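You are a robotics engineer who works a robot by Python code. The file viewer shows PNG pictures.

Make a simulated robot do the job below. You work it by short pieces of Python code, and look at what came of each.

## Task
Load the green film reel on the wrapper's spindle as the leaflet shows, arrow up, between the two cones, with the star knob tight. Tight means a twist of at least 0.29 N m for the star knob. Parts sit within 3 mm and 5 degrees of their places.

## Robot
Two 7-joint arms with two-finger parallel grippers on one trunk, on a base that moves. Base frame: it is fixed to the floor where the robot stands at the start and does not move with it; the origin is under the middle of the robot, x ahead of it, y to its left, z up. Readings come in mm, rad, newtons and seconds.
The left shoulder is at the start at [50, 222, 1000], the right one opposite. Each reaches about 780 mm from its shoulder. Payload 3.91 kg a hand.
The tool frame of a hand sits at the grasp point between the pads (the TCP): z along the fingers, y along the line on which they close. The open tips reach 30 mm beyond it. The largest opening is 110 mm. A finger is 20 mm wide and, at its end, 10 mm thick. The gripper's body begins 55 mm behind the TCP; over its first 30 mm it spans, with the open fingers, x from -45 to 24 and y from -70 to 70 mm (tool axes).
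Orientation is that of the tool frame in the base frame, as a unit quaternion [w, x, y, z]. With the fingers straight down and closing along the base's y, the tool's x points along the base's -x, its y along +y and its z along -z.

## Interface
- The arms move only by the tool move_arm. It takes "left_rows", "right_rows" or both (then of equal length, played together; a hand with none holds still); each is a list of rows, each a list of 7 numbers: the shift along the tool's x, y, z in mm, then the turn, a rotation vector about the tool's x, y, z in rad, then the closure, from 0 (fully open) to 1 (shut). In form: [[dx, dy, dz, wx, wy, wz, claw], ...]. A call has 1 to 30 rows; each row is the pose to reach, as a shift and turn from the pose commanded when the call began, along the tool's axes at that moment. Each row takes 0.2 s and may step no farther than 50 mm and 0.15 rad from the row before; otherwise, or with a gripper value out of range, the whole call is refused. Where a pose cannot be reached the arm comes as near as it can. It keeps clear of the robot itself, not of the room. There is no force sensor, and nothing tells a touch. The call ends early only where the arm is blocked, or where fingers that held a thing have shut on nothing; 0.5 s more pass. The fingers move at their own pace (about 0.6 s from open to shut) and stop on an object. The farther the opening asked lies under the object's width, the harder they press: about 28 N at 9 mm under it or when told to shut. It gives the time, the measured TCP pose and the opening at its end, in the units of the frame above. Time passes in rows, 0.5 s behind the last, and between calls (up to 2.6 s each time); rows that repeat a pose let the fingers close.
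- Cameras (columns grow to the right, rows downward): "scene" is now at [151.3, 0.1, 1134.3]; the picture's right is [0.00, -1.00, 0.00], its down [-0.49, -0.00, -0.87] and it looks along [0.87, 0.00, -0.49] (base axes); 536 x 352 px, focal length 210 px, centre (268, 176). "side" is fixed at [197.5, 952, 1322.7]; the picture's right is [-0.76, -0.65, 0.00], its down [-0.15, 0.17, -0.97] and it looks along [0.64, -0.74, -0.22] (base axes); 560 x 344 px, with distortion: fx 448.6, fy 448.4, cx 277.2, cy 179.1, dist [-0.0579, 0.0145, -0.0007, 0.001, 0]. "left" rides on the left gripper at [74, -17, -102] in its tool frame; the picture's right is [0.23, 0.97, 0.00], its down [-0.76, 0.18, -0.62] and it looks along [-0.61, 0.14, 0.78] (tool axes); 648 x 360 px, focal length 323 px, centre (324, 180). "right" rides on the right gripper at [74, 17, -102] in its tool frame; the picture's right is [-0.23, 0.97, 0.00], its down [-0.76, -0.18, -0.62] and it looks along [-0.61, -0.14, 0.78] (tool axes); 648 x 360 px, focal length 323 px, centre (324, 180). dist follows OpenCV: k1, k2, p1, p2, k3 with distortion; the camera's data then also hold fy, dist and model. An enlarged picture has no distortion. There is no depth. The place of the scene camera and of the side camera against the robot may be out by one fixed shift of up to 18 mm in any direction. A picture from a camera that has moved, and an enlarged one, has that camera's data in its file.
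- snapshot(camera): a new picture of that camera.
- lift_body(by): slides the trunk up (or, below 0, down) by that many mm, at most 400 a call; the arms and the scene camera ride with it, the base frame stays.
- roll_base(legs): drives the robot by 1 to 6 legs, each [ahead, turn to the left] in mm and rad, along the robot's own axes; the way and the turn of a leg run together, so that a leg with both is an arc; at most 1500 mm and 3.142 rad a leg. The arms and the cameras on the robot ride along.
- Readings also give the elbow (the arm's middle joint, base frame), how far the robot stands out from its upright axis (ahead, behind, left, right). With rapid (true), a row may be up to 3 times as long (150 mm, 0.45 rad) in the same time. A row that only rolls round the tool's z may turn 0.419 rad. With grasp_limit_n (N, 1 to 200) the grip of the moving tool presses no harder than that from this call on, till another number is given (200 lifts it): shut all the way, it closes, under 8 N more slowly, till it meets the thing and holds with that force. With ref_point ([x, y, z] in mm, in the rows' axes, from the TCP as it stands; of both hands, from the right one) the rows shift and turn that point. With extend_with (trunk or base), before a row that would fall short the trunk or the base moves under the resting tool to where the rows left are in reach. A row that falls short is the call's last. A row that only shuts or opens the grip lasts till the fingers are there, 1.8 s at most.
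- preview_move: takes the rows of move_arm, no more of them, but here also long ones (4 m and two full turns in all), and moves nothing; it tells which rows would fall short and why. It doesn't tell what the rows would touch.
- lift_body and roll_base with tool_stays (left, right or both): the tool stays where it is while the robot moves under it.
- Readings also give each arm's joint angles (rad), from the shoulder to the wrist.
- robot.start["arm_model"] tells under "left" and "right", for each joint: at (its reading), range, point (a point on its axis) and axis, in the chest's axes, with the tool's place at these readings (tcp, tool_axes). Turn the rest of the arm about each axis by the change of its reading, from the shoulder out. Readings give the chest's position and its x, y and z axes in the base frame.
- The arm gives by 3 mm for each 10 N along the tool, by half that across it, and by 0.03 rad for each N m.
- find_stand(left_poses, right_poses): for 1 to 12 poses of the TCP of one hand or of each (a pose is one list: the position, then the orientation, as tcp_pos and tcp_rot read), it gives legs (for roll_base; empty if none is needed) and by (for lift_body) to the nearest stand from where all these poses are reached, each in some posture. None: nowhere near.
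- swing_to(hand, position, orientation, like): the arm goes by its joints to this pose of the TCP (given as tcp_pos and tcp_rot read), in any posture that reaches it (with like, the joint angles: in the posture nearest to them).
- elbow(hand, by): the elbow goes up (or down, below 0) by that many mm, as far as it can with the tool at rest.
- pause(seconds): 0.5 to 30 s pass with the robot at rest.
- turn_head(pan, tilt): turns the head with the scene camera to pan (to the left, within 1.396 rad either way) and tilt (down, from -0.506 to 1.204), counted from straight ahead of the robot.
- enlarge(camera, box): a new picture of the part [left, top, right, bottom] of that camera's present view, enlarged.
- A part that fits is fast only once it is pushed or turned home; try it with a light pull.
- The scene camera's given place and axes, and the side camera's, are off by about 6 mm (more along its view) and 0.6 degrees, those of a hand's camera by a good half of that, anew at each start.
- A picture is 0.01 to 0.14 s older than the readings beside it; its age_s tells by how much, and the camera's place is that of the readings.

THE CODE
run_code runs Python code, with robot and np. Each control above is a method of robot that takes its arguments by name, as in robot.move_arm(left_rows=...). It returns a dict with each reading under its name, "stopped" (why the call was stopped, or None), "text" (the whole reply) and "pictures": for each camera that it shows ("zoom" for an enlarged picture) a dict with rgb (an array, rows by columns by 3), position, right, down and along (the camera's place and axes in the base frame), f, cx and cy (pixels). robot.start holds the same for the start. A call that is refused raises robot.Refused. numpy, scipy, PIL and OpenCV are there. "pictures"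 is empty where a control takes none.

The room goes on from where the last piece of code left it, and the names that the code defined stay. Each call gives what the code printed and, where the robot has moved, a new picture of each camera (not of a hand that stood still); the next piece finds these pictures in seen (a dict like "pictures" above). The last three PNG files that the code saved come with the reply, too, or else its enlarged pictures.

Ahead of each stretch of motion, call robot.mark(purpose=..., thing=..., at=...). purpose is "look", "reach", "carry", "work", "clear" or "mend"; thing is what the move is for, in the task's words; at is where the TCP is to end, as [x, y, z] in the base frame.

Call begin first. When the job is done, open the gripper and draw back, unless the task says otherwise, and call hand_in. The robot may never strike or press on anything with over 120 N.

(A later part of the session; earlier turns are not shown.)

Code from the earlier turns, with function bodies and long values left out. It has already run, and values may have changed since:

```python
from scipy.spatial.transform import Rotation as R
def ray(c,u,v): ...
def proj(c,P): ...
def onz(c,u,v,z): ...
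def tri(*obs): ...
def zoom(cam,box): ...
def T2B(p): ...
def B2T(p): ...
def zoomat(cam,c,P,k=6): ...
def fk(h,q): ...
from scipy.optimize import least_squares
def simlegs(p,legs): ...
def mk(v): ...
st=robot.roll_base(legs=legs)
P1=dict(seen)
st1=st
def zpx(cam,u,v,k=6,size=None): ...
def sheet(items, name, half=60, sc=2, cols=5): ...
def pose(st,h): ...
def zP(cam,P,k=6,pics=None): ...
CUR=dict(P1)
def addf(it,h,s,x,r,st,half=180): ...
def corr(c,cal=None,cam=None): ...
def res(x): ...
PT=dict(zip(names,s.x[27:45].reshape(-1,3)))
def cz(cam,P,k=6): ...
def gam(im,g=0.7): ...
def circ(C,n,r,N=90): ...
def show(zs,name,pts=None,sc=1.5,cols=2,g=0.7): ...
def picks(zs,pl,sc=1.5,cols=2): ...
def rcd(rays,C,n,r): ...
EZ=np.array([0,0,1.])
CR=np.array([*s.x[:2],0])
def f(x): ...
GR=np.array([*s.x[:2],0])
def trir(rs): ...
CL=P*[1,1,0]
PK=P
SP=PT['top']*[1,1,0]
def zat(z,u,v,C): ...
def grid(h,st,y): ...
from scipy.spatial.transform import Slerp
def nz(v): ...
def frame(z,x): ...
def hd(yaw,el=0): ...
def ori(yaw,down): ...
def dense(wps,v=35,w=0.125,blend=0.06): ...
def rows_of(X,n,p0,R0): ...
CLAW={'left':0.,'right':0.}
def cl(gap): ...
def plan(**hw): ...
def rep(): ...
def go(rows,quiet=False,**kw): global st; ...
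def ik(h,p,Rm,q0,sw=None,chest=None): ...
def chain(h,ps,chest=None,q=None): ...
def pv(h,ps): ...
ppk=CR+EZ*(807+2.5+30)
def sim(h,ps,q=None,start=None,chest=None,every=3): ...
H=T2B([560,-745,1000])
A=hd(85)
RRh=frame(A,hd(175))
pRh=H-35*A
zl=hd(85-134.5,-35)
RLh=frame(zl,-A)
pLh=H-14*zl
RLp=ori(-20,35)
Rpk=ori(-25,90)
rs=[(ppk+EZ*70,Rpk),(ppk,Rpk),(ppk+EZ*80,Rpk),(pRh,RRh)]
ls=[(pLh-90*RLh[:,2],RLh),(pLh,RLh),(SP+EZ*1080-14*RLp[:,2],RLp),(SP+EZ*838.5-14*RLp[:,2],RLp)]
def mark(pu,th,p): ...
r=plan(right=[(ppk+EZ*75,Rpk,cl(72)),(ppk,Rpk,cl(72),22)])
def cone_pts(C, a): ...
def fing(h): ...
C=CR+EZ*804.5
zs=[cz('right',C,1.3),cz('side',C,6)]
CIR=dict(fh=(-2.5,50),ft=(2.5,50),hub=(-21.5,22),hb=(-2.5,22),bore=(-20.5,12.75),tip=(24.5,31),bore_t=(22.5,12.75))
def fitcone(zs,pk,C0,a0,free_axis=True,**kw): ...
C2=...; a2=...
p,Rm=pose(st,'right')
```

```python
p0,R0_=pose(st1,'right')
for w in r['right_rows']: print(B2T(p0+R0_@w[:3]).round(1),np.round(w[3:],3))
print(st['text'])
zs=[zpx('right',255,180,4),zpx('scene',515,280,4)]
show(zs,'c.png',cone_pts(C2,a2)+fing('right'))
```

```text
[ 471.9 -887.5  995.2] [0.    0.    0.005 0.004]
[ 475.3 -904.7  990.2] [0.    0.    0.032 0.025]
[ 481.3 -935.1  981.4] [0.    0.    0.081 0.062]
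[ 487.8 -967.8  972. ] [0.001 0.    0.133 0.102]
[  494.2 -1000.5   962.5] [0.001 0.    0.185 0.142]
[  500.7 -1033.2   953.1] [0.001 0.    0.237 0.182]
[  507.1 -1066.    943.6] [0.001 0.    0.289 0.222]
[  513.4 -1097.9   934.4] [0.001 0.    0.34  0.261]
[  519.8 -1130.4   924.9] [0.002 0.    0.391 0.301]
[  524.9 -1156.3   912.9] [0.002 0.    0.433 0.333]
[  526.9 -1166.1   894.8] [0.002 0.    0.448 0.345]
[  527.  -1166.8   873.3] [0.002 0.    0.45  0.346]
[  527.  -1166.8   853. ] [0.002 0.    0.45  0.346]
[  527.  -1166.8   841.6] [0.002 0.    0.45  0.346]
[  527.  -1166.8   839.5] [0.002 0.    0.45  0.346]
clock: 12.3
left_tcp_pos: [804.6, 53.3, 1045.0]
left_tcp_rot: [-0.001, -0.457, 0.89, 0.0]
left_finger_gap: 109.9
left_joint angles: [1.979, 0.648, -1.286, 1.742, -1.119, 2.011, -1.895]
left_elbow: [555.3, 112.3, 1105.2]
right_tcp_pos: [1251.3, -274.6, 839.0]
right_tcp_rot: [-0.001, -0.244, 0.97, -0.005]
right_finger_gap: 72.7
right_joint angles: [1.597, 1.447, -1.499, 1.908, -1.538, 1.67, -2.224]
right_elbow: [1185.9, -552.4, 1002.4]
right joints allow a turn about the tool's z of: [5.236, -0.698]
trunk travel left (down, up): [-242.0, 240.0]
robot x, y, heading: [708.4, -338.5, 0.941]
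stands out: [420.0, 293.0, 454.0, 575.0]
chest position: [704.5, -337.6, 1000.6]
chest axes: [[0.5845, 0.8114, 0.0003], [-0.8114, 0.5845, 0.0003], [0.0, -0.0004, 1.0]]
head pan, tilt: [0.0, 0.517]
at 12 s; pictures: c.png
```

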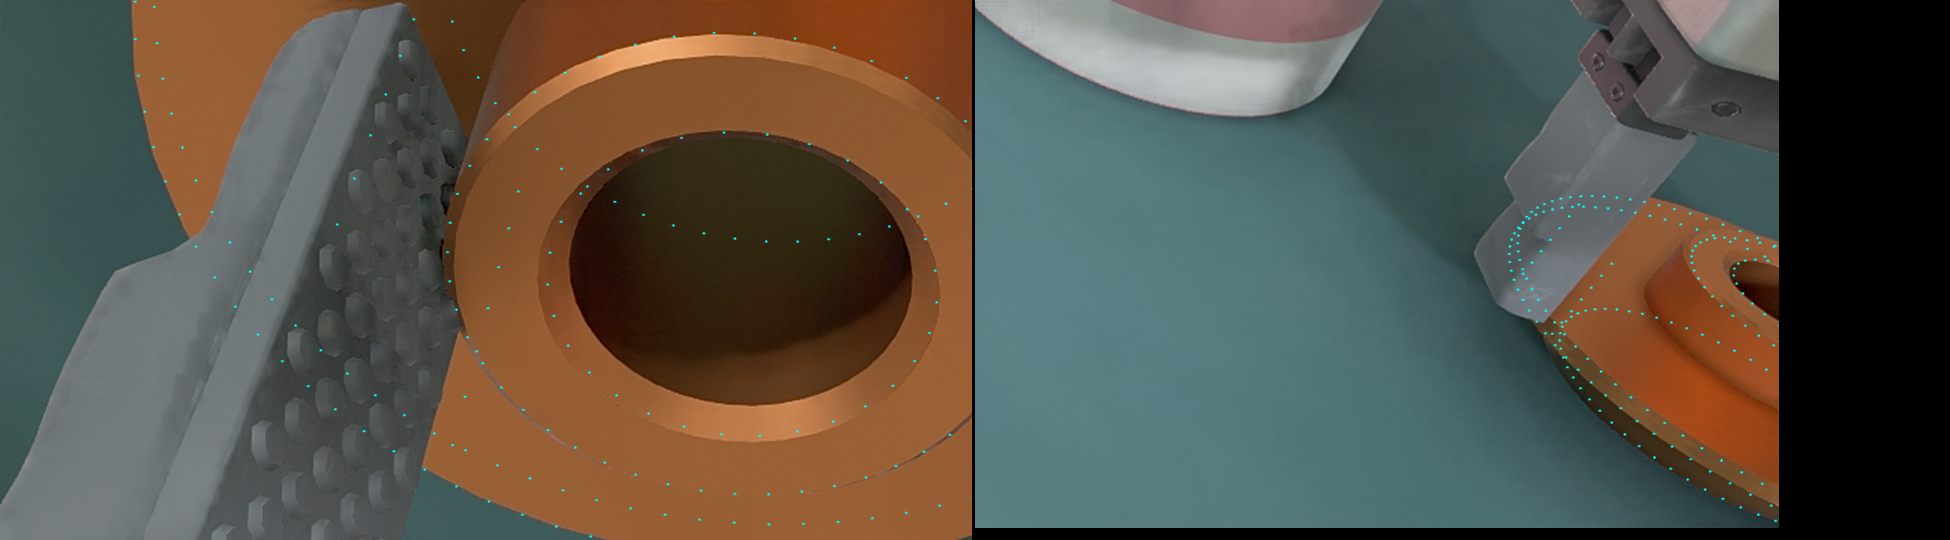

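```python
p,Rm=pose(st,'right')
ppk=C2*[1,1,0]+EZ*838.5+Rm[:,1]*0.8
mark('reach','first cone',ppk)
r=plan(right=[(ppk,Rpk,cl(60),12)])
r['right_rows'].append(r['right_rows'][-1][:6]+[1.0])
go(r)
zs=[cz('right',C2,1.3),cz('side',C2,6)]
show(zs,'c.png',cone_pts(C2,-EZ)+fing('right'))
```

```text
stopped: None t 14.3 chest [ 149.2 -766.6 1000.6]
left [ 522.6 -613.8 1044.9] z [-0.002  0.001 -1.   ] x [-1.    -0.017  0.002] gap 109.9 
   q [1.979, 0.648, -1.286, 1.742, -1.119, 2.011, -1.895] elbow [ 421. -379. 1105.]
right [  531.  -1186.3   839.1] z [ 0.007  0.005 -1.   ] x [-0.907  0.421 -0.004] gap 42.2 
   q [1.587, 1.466, -1.494, 1.859, -1.541, 1.651, -2.299] elbow [  260. -1283.  1004.]
at 14 s; pictures: scene, right, side, c.png
```

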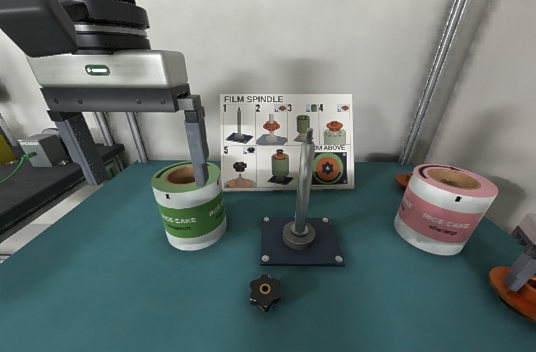

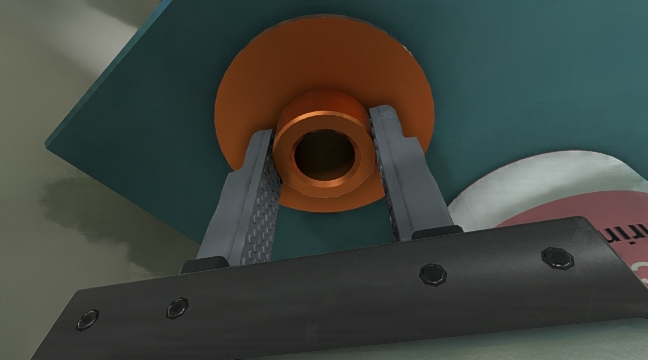

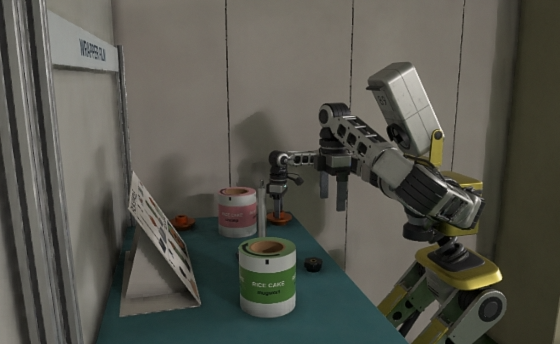

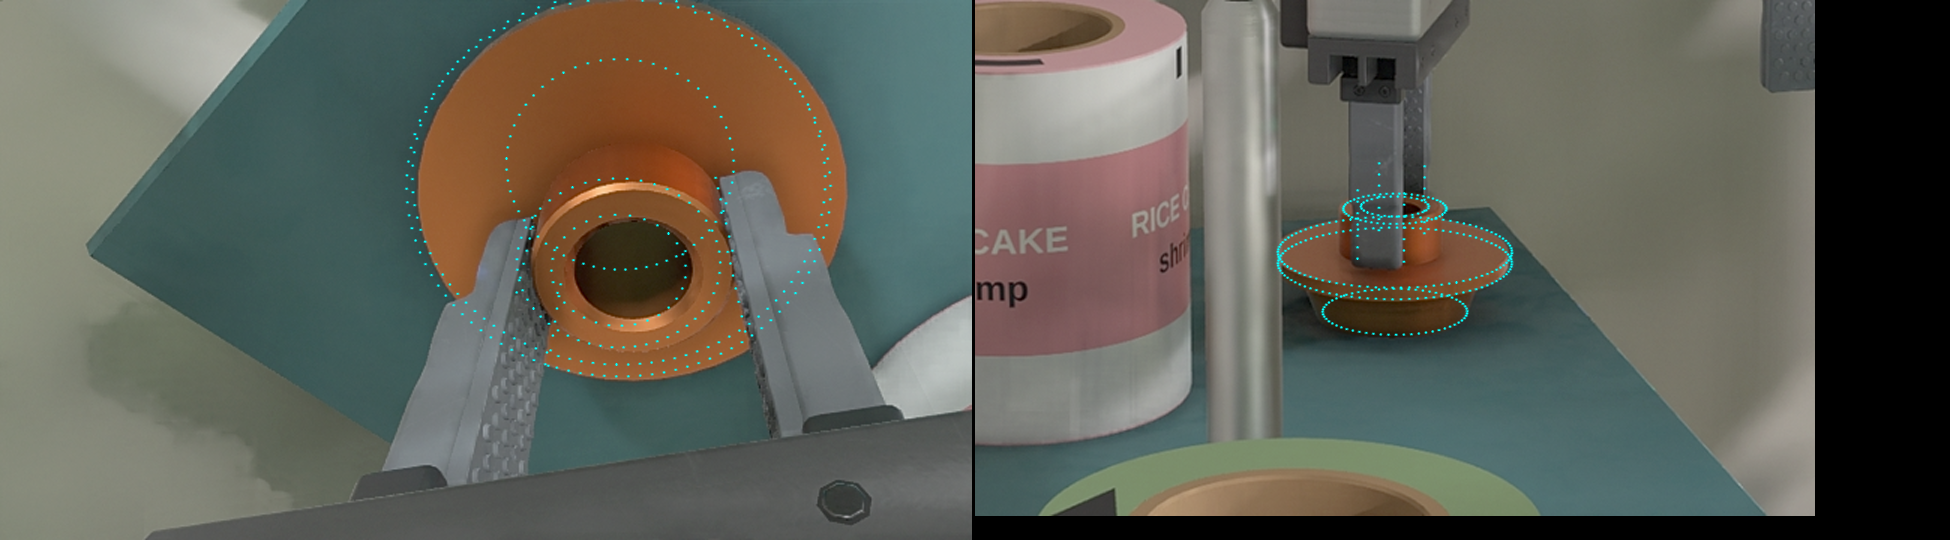

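```python
p,Rm=pose(st,'right')
mark('carry','first cone',pRh)
r=plan(right=[(p+EZ*70,Rm,1,25),(pRh,RRh,1)],left=[(pLh-85*zl,RLh,0)])
print(len(r['right_rows']),robot.preview_move(**r)['text'])
go(r)
p,Rm=pose(st,'right');C=p+35*Rm[:,2];a=Rm[:,2]
zs=[cz('right',C,1.3),cz('side',C,6),cz('scene',C,2.5),cz('left',C,1.6)]
show(zs,'c.png',cone_pts(C,a))
```

```text
20 every row is in reach
stopped: None t 18.7 chest [ 149.1 -768.9  997.8]
left [ 507.2 -683.6 1058. ] z [ 0.531 -0.625 -0.572] x [-0.481 -0.778  0.404] gap 109.9 
   q [2.044, 1.037, -1.349, 2.328, -1.454, 1.002, -0.447] elbow [ 340. -297. 1078.]
right [ 555.4 -780.3  999.6] z [ 0.083  0.997 -0.003] x [-0.997  0.083  0.001] gap 42.2 
   q [1.285, 0.927, -1.223, 2.054, -0.52, 0.424, -2.684] elbow [  395. -1216.   952.]
at 19 s; pictures: scene, right, left, side, c.png
```

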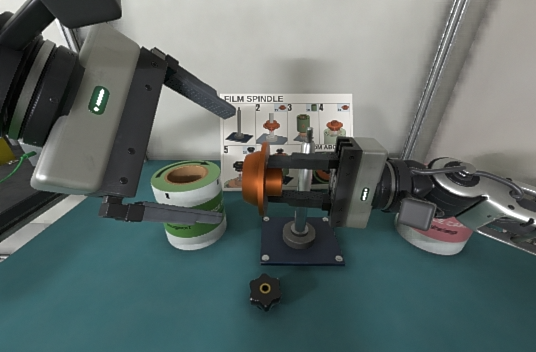

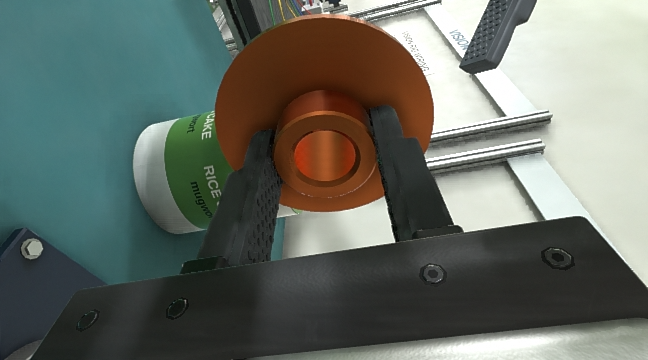

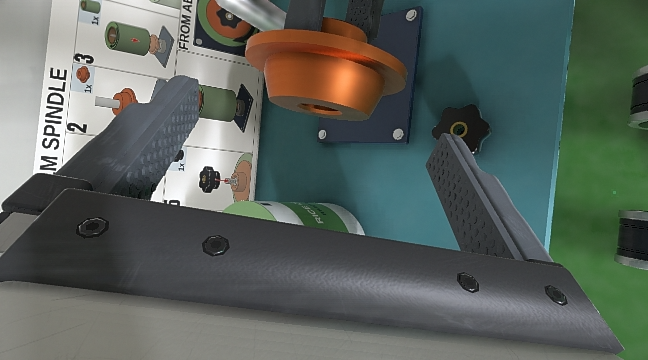

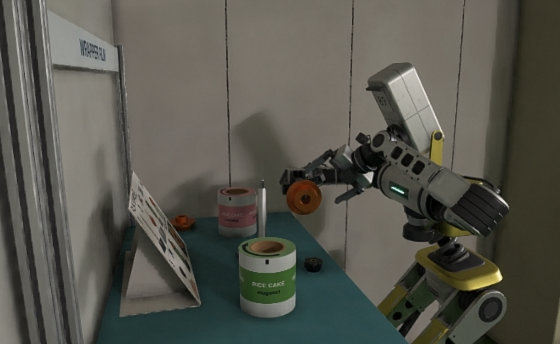

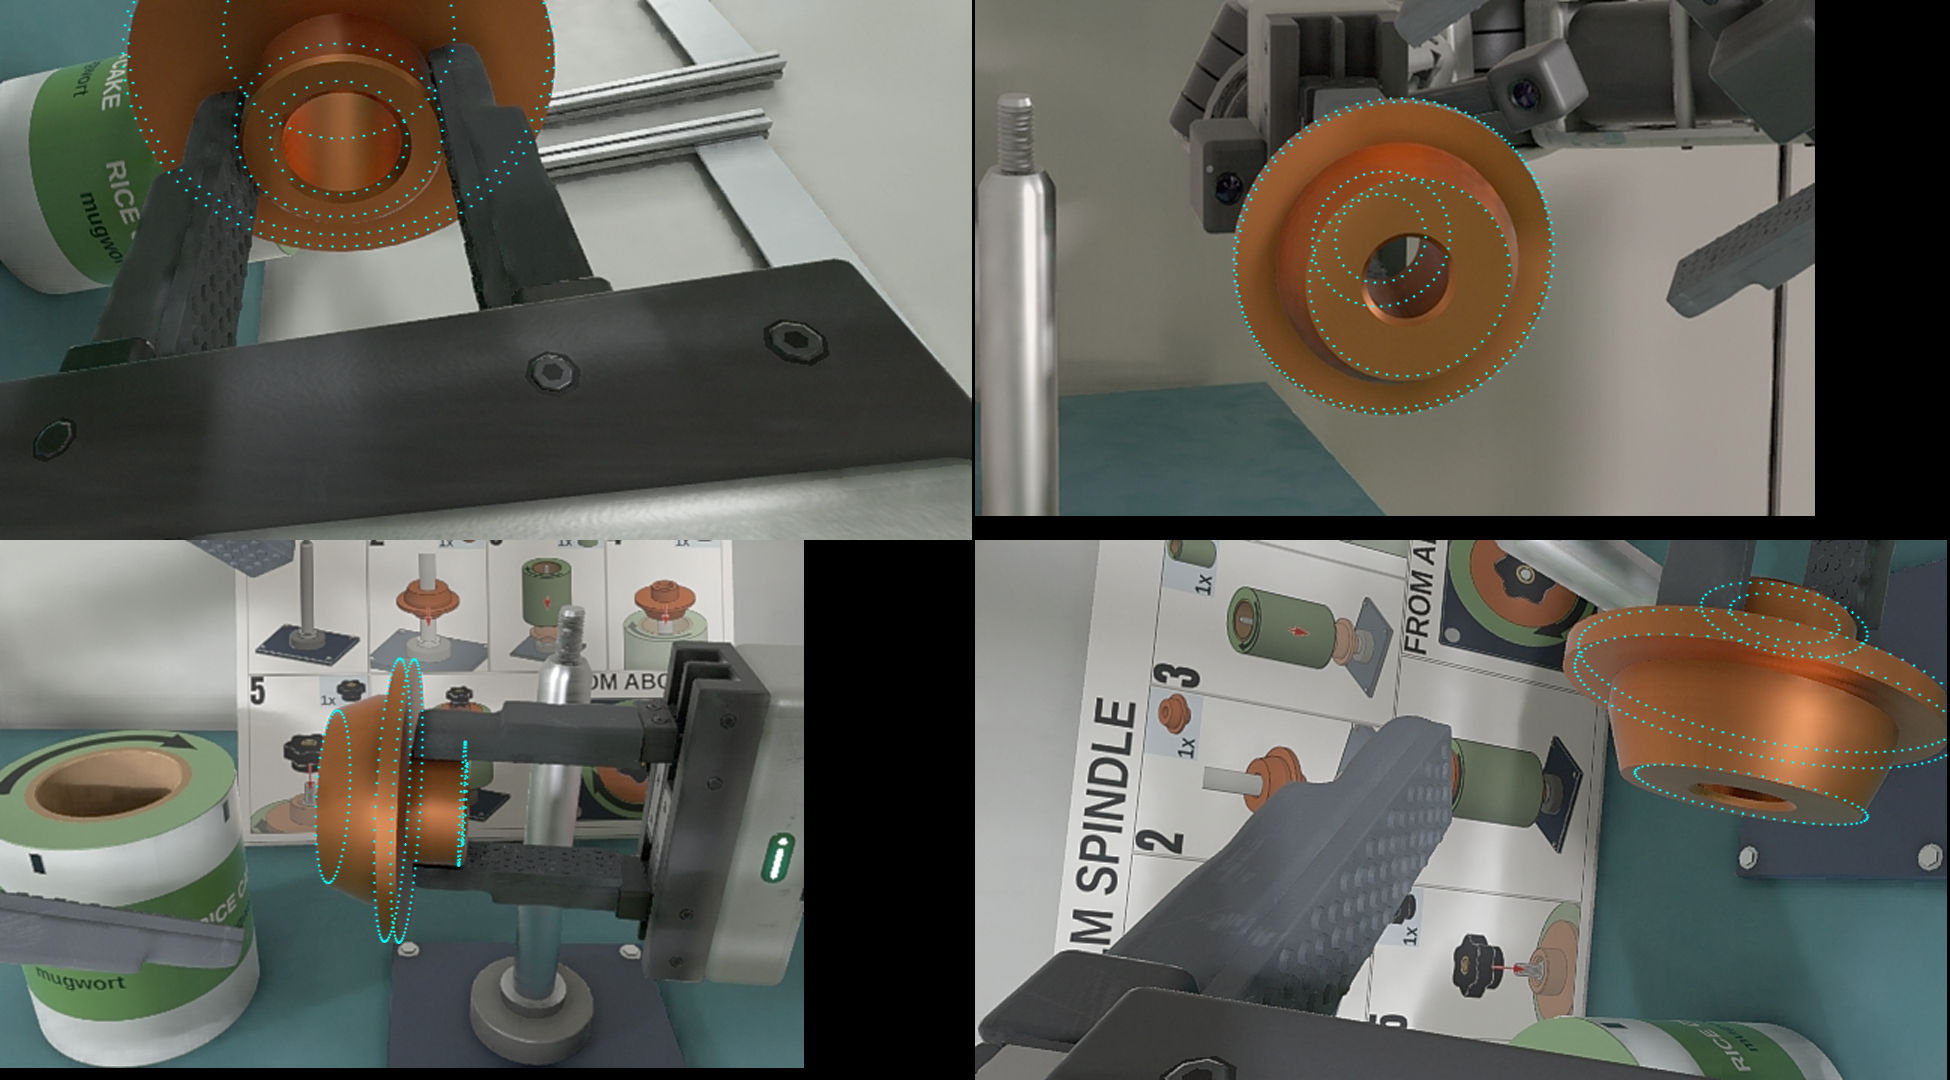

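```python
C=C-0.5*a
pLh=C-14*zl
mark('reach','first cone',pLh)
r=plan(left=[(pLh,RLh,0,22)]);go(r)
p,Rm=pose(st,'right');C=p+34.5*Rm[:,2];a=Rm[:,2]
pl,Rl=pose(st,'left');print(Rl.T@(C-pl),Rl.T@a)
zs=[zpx('right',324,100,1.3),cz('side',C,6),cz('scene',C,2.5),cz('left',C,1.2)]
show(zs,'c.png',cone_pts(C,a)+fing('left'))
```

```text
stopped: None t 20.3 chest [ 149.1 -768.9  997.8]
left [ 550.8 -735.1 1005.7] z [ 0.53  -0.626 -0.572] x [-0.481 -0.778  0.406] gap 109.9 
   q [1.909, 0.826, -1.471, 2.25, -1.775, 0.911, -0.297] elbow [ 395. -337. 1072.]
right [ 555.6 -780.4  999.5] z [ 0.084  0.996 -0.004] x [-0.996  0.084  0.002] gap 42.2 
   q [1.285, 0.929, -1.223, 2.054, -0.522, 0.426, -2.683] elbow [  393. -1218.   949.]
[ 2.292 -1.525 14.588] [-0.817  0.004 -0.577]
at 20 s; pictures: scene, left, side, c.png
```

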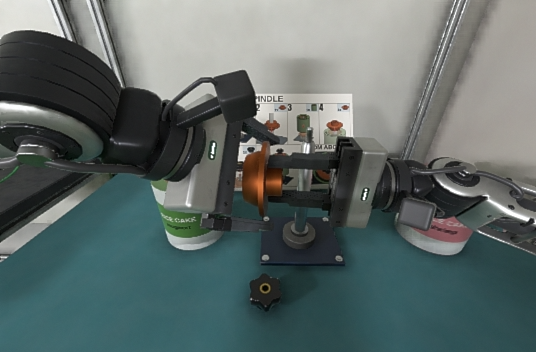

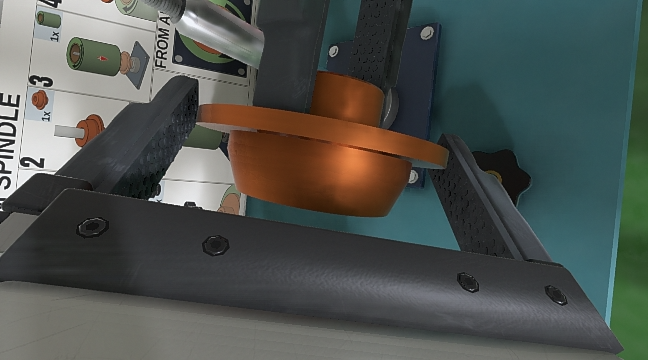

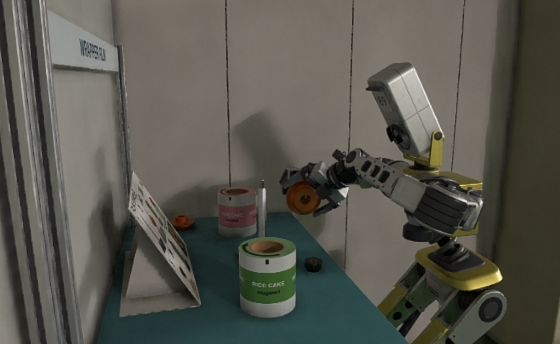

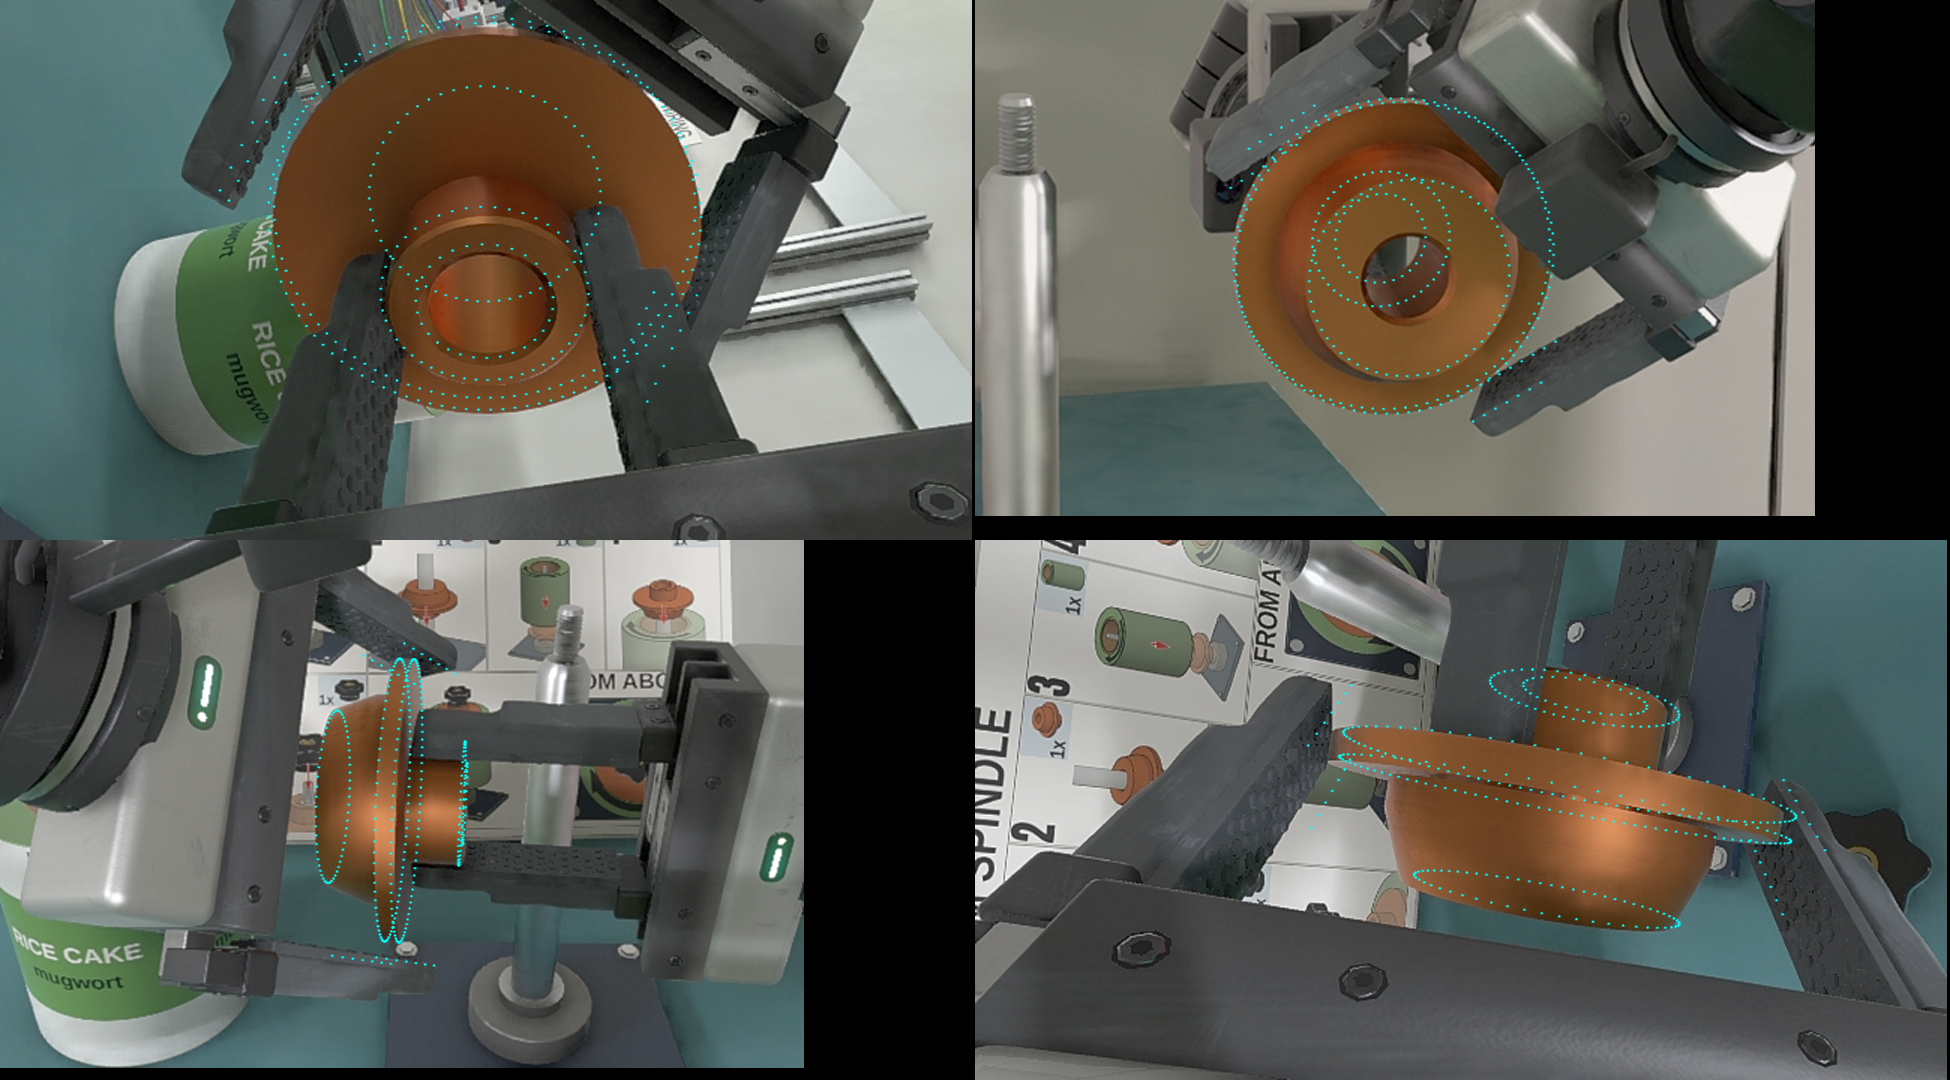

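```python
sn=robot.snapshot(camera='left');print(sn['text'],sn.keys())
print({k:v for k,v in sn['pictures']['left'].items() if k!='rgb'})
print({k:v for k,v in st['pictures']['left'].items() if k!='rgb'})
print({k:v for k,v in seen['left'].items() if k!='rgb'})
print({k:v for k,v in zs[3].items() if k!='rgb'})
for s_ in (robot.start,st1,st):
    p,Rm=pose(s_,'left');c=s_['pictures']['left'];print(Rm.T@(c['position']-p),Rm.T@c['along'],Rm.T@c['right'])
```

```text
taken dict_keys(['stopped', 'text', 'taken', 'pictures'])
{'position': array([ 868.6,  -54.8, 1108. ]), 'right': array([-0.376, -0.704, -0.603]), 'down': array([-0.85 ,  0.521, -0.078]), 'along': array([ 0.369,  0.483, -0.794]), 'f': 323.3, 'cx': 324.0, 'cy': 180.0, 'age_s': 0.046}
Traceback (most recent call last):
  File "code23", line 3, in <module>
    print({k:v for k,v in st['pictures']['left'].items() if k!='rgb'})
                          ~~~~~~~~~~~~~~^^^^^^^^
KeyError: 'left'
at 20 s; pictures: none, as the robot has not moved
```

```python
def snap(cam):
    c=robot.snapshot(camera=cam)['pictures'][cam];c['cam']=cam;CUR[cam]=c;return c
def cz(cam,P,k=6):
    u,v=proj(corr(snap(cam)),P);return zpx(cam,u,v,k)
for h in('left','right'):
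  for s_,c in ((robot.start,robot.start['pictures'][h]),(st1,P1[h]),(st,snap(h))):
    p,Rm=pose(s_,h);print(h,Rm.T@(c['position']-p),Rm.T@c['along'],Rm.T@c['right'])
print(B2T(pLh))
zs=[cz('left',C,1.2)]
show(zs,'c.png',cone_pts(C,a)+fing('left'),cols=1)
```

```text
left [  74.5  -17.  -102.1] [-0.606  0.143  0.783] [0.23  0.973 0.001]
left [  75.     -15.499 -102.704] [-0.609  0.143  0.78 ] [ 0.226  0.974 -0.001]
left [  74.49   -18.884 -102.448] [-0.608  0.141  0.782] [0.227 0.974 0.001]
right [  73.972   14.048 -101.1  ] [-0.606 -0.143  0.783] [-0.231  0.973 -0.001]
right [  75.545   16.598 -102.139] [-0.607 -0.139  0.782] [-0.225  0.974 -0.001]
right [  73.309   17.279 -101.734] [-0.607 -0.142  0.782] [-0.228  0.974 -0.   ]
[ 550.794 -737.241 1007.541]
at 20 s; pictures: c.png
```

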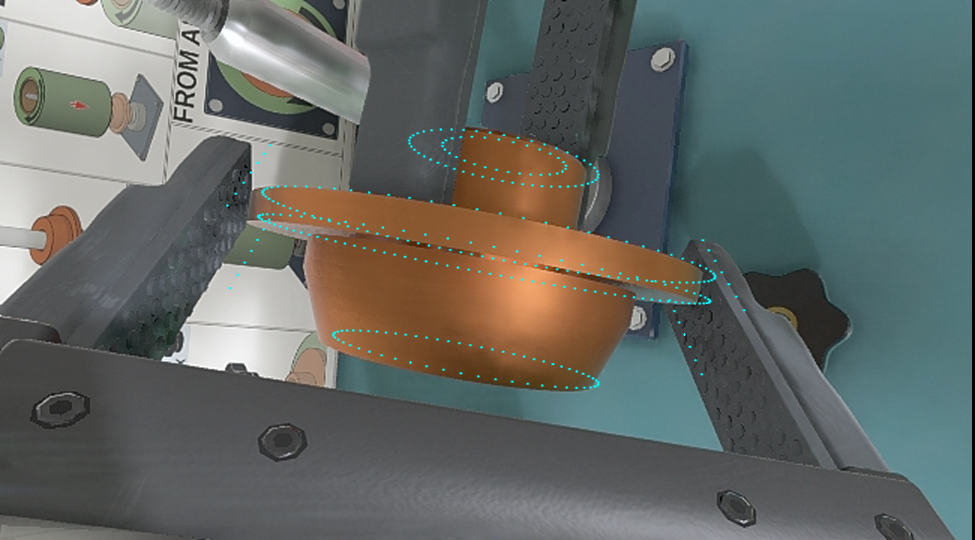

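```python
CT={}
for h in('left','right'):
    p,Rm=pose(st1,h);c=corr(P1[h],cam=h);CT[h]=(Rm.T@(c['position']-p),Rm.T@np.array([c['right'],c['down'],c['along']]).T)
corr0=corr
def corr(c,cal=None,cam=None):
    cam=cam or c['cam']
    if 'tcp' in c:
        p,Rm=c['tcp'];o=dict(c);o['position']=p+Rm@CT[cam][0];o['right'],o['down'],o['along']=(Rm@CT[cam][1]).T;return o
    return corr0(c,cal,cam)
zpx0=zpx
def zpx(cam,u,v,k=6):
    z=zpx0(cam,u,v,k)
    if cam in CT: z['tcp']=pose(st,cam)
    return z
go({'left_rows':[[1.5,-1.2,0,0,0,0,0.03],[1.5,-1.2,0,0,0,0,1]]})
p,Rm=pose(st,'right');C=p+34.5*Rm[:,2];a=Rm[:,2]
zs=[cz('left',C,1.2),cz('scene',C,2.5)]
show(zs,'c.png',cone_pts(C,a)+fing('left'))
```

```text
stopped: None t 21.1 chest [ 149.1 -768.9  997.8]
left [ 552.5 -736.4 1007.5] z [ 0.53  -0.621 -0.578] x [-0.478 -0.781  0.401] gap 99.8 
   q [1.913, 0.819, -1.468, 2.244, -1.768, 0.92, -0.298] elbow [ 396. -339. 1075.]
right [ 555.  -780.6 1000.7] z [ 0.084  0.996 -0.   ] x [-0.996  0.084  0.003] gap 42.2 
   q [1.279, 0.93, -1.218, 2.053, -0.517, 0.426, -2.686] elbow [  393. -1213.   951.]
at 21 s; pictures: scene, left, side, c.png
```

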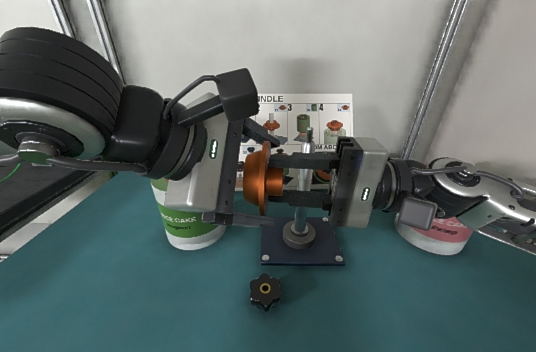

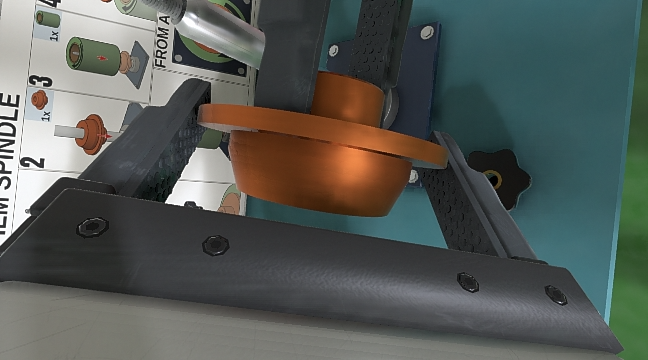

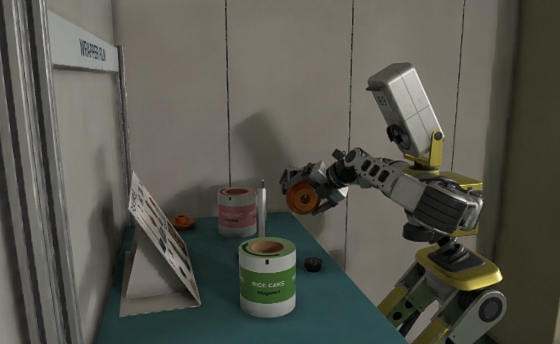

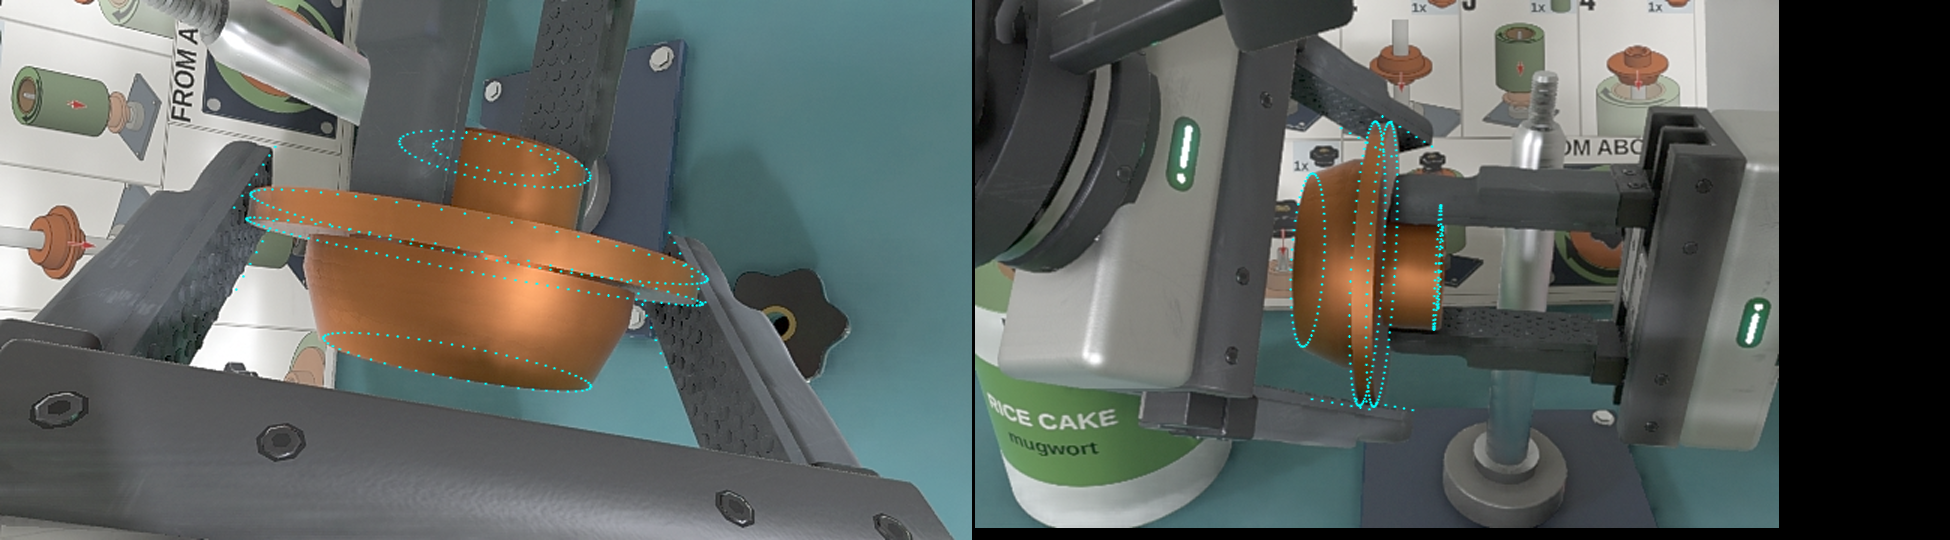

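```python
pl,Rl=pose(st,'left');Cl=Rl.T@(C-pl);al=Rl.T@a;print(Cl,al)
pw=p-140*Rm[:,2]
mark('clear','first cone',pw)
CLAW['right']=cl(72)
r=plan(right=[(pw,Rm,cl(72))]);r['right_rows'].insert(0,[0,0,0,0,0,0,cl(72)])
go(r)
pl,Rl=pose(st,'left');C=pl+Rl@Cl;a=Rl@al
zs=[cz('left',C,1.2),cz('scene',C,2.5)]
show(zs,'c.png',cone_pts(C,a)+fing('left'))
```

```text
[ 2.418  0.452 12.901] [-0.818  0.005 -0.575]
stopped: None t 23.1 chest [ 149.5 -768.  1000.9]
left [ 551.3 -738.  1007.7] z [ 0.53  -0.621 -0.577] x [-0.477 -0.781  0.402] gap 99.8 
   q [1.908, 0.817, -1.471, 2.246, -1.778, 0.918, -0.293] elbow [ 396. -337. 1074.]
right [ 544.7 -918.7 1003.1] z [0.084 0.996 0.001] x [-0.996  0.084 -0.001] gap 72.1 
   q [0.937, 1.286, -0.841, 2.011, -0.264, 0.833, -2.906] elbow [  294. -1269.   953.]
at 23 s; pictures: scene, right, side, c.png
```

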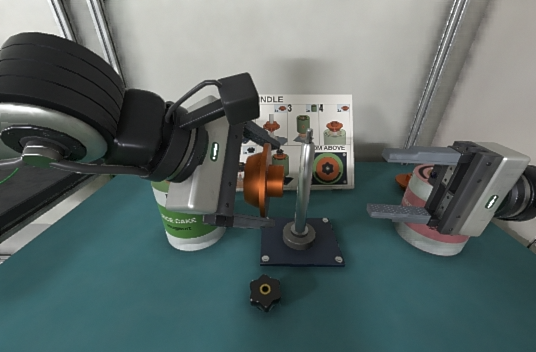

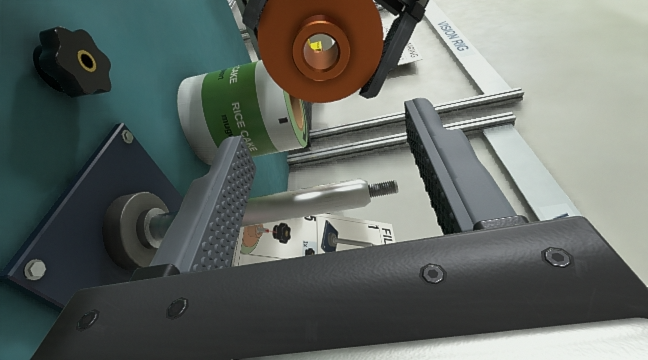

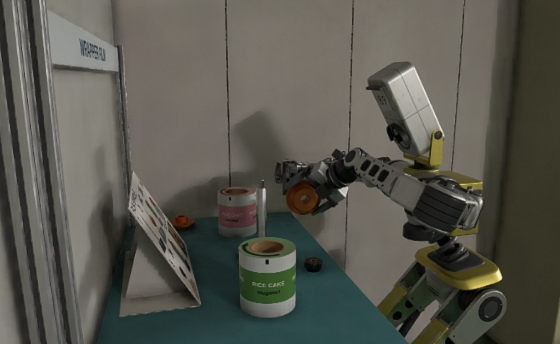

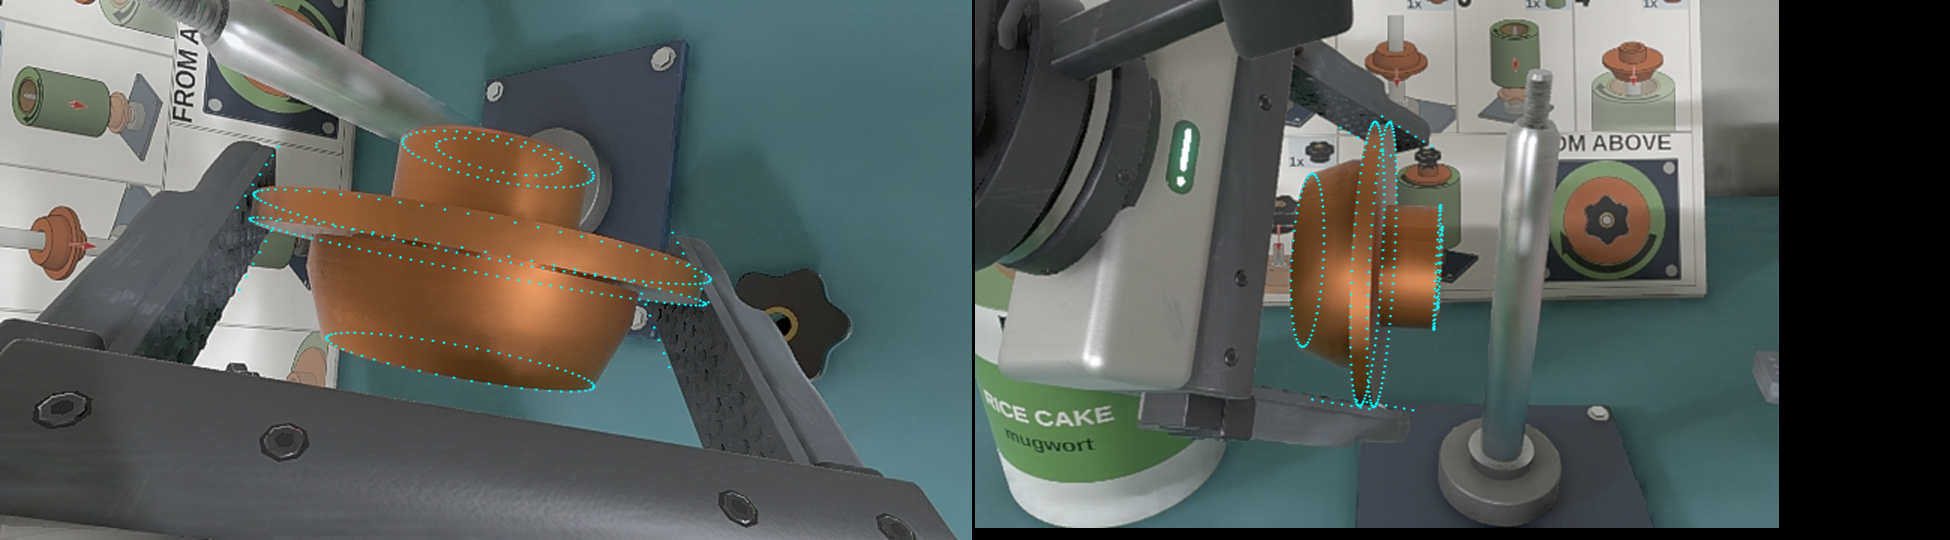

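```python
Cl=np.array([2.4,0,12.9]);al=nz([-0.818,0,-0.575])
RLp=ori(-26,35.1)
def tcp_for(Cw,Rw,loc): return Cw-Rw@loc
Rmid=Slerp([0,1],R.from_matrix([Rl,RLp]))(0.8).as_matrix()
tgt=tcp_for(SP+EZ*1070,RLp,Cl)
mark('carry','first cone',tcp_for(SP+EZ*838.5,RLp,Cl))
r=plan(left=[(tcp_for(T2B([615,-745,1082]),Rmid,Cl),Rmid,1),(tgt+EZ*6,RLp,1,25),(tgt,RLp,1,10)])
print(len(r['left_rows']),robot.preview_move(**r)['text'])
go(r)
def sp_pts(): return [circ(SP+EZ*z,EZ,r_,N) for z,r_,N in[(1039.5,5,12),(1016,9,20),(1009,12.4,30),(815.5,19,30)]]
pl,Rl=pose(st,'left');C=pl+Rl@Cl;a=Rl@al
V=SP+EZ*1050
zs=[cz('left',V,1.5),cz('scene',V,5),cz('side',V,6),cz('right',V,2)]
show(zs,'c.png',cone_pts(C,a)+sp_pts())
```

```text
20 every row is in reach
stopped: None t 27.6 chest [ 149.5 -768.1 1000.4]
left [ 656.4 -814.9 1079.5] z [ 0.741 -0.355 -0.57 ] x [-0.511  0.252 -0.822] gap 99.8 
   q [2.15, 0.307, -1.621, 1.677, -1.834, 1.087, -2.049] elbow [ 438. -472. 1156.]
right [ 544.9 -918.3 1003. ] z [0.084 0.996 0.001] x [-0.996  0.084 -0.001] gap 72.1 
   q [0.939, 1.285, -0.841, 2.011, -0.265, 0.831, -2.904] elbow [  295. -1270.   953.]
at 28 s; pictures: scene, left, side, c.png
```

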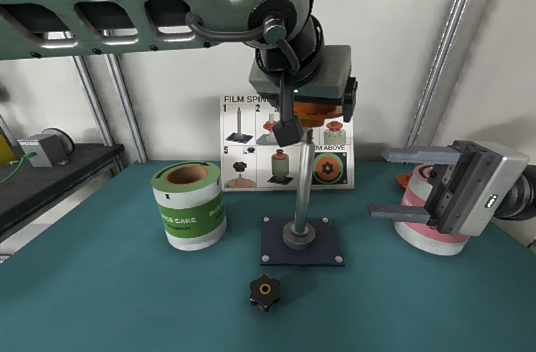

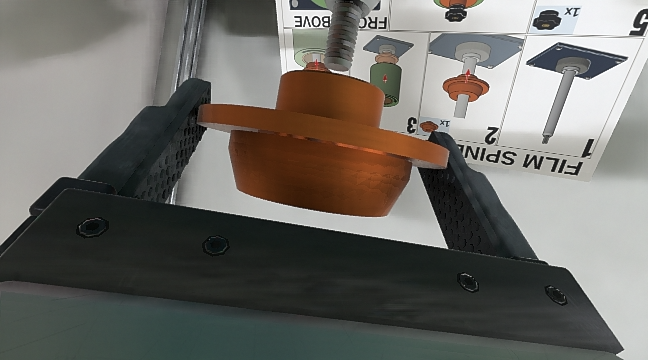

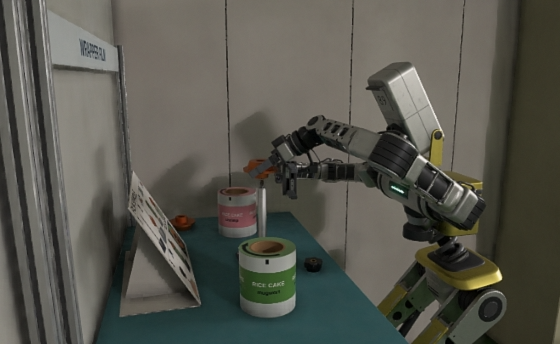

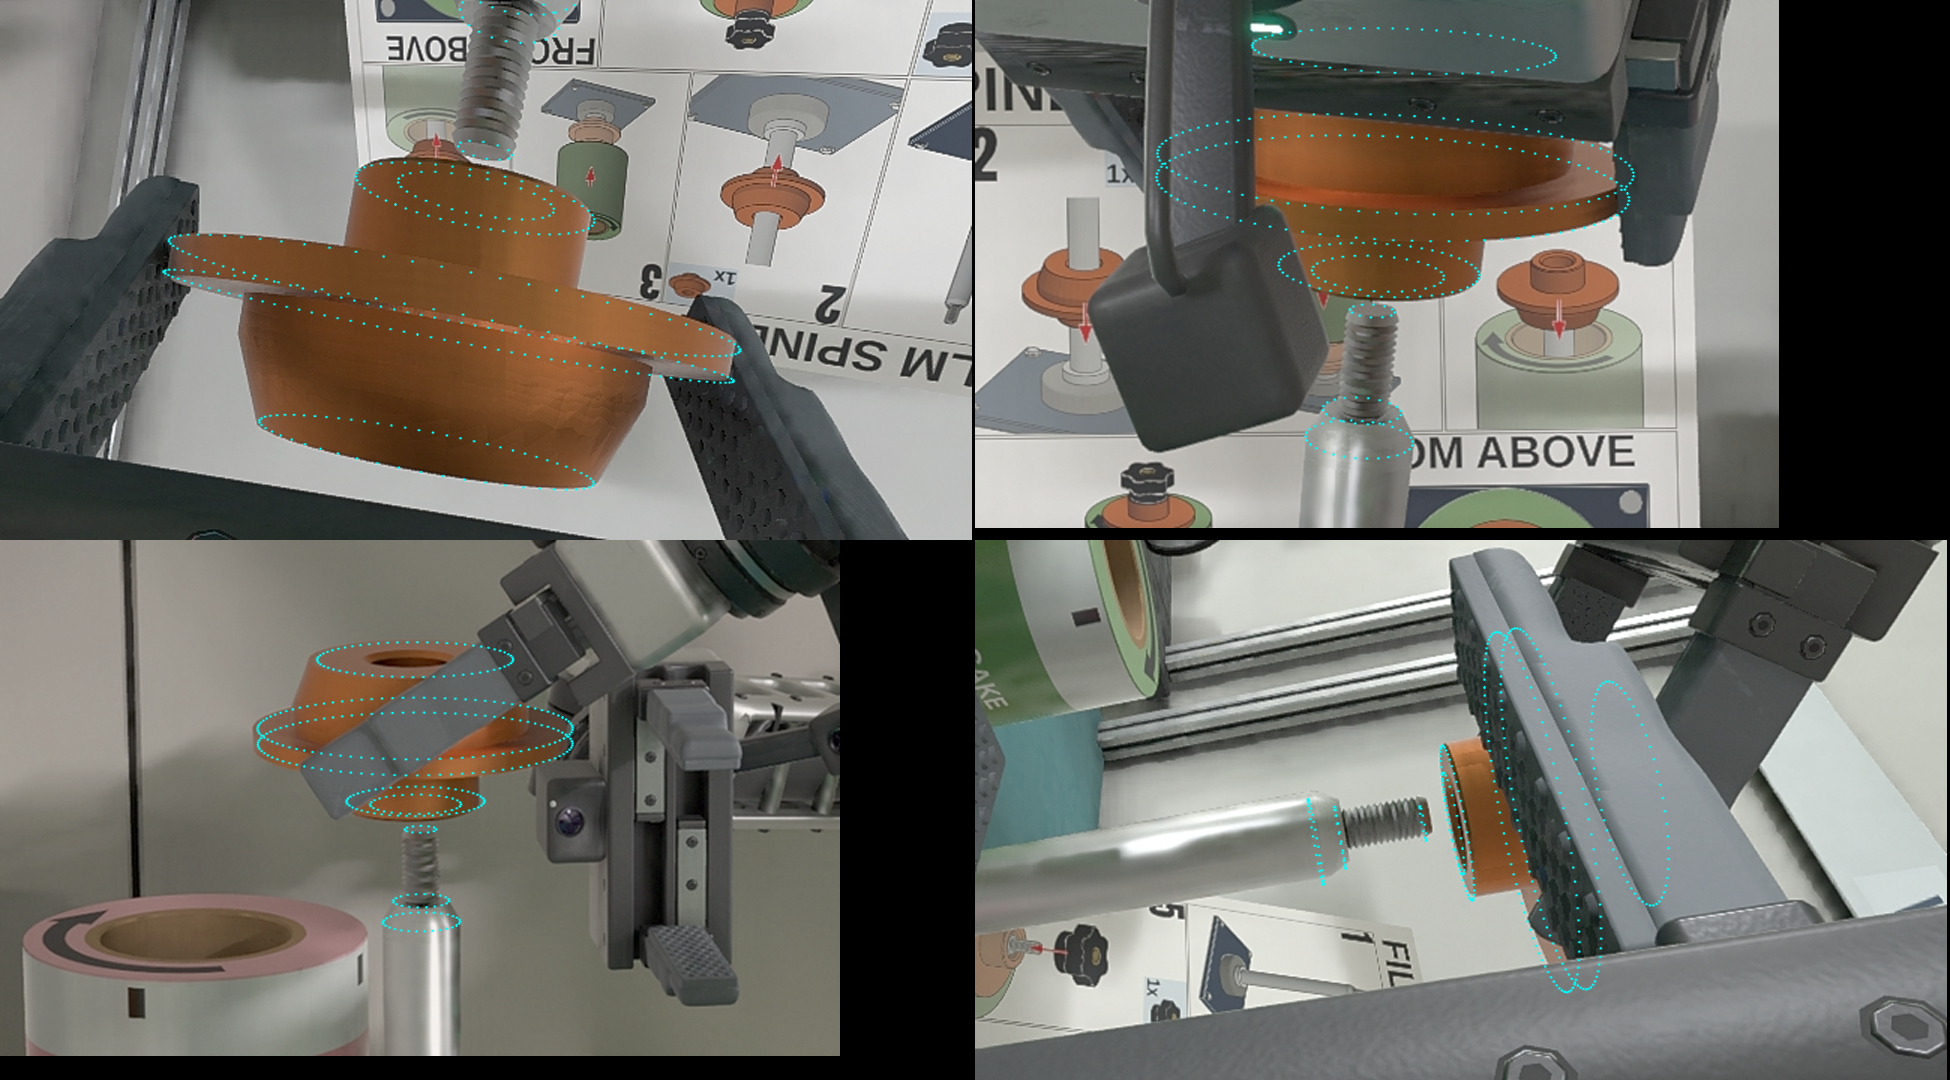

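```python
print(B2T(C-SP),B2T(a))
def align(a,b):
    v=np.cross(a,b);return R.from_rotvec(v/max(np.linalg.norm(v),1e-9)*np.arctan2(np.linalg.norm(v),a@b)).as_matrix()
Rn=align(a,EZ)@Rl;Cn=C+T2B([-2.2,0.7,0])
r=plan(left=[(tcp_for(Cn-EZ*20,Rn,Cl),Rn,1,14),(tcp_for(Cn*[1,1,0]+EZ*1005,Rn,Cl),Rn,1,10)]);go(r)
pl,Rl=pose(st,'left');C=pl+Rl@Cl;a=Rl@al;print(B2T(C-SP),B2T(a))
zs=[cz('left',C,1.5),cz('side',C,6)]
show(zs,'c.png',cone_pts(C,a)+sp_pts())
```

```text
[   1.226   -0.644 1070.178] [-0.008 -0.002  1.   ]
stopped: None t 29.5 chest [ 149.6 -768.  1000.4]
left [ 653.8 -813.5 1014.1] z [ 0.731 -0.364 -0.578] x [-0.519  0.253 -0.816] gap 99.8 
   q [2.054, 0.332, -1.691, 1.801, -1.997, 1.04, -1.906] elbow [ 451. -462. 1133.]
right [ 544.9 -918.2 1003. ] z [0.084 0.996 0.001] x [-0.996  0.084 -0.001] gap 72.1 
   q [0.939, 1.285, -0.841, 2.011, -0.265, 0.831, -2.904] elbow [  295. -1270.   953.]
[  -1.501    0.7   1004.689] [0.005 0.002 1.   ]
at 30 s; pictures: scene, left, side, c.png
```

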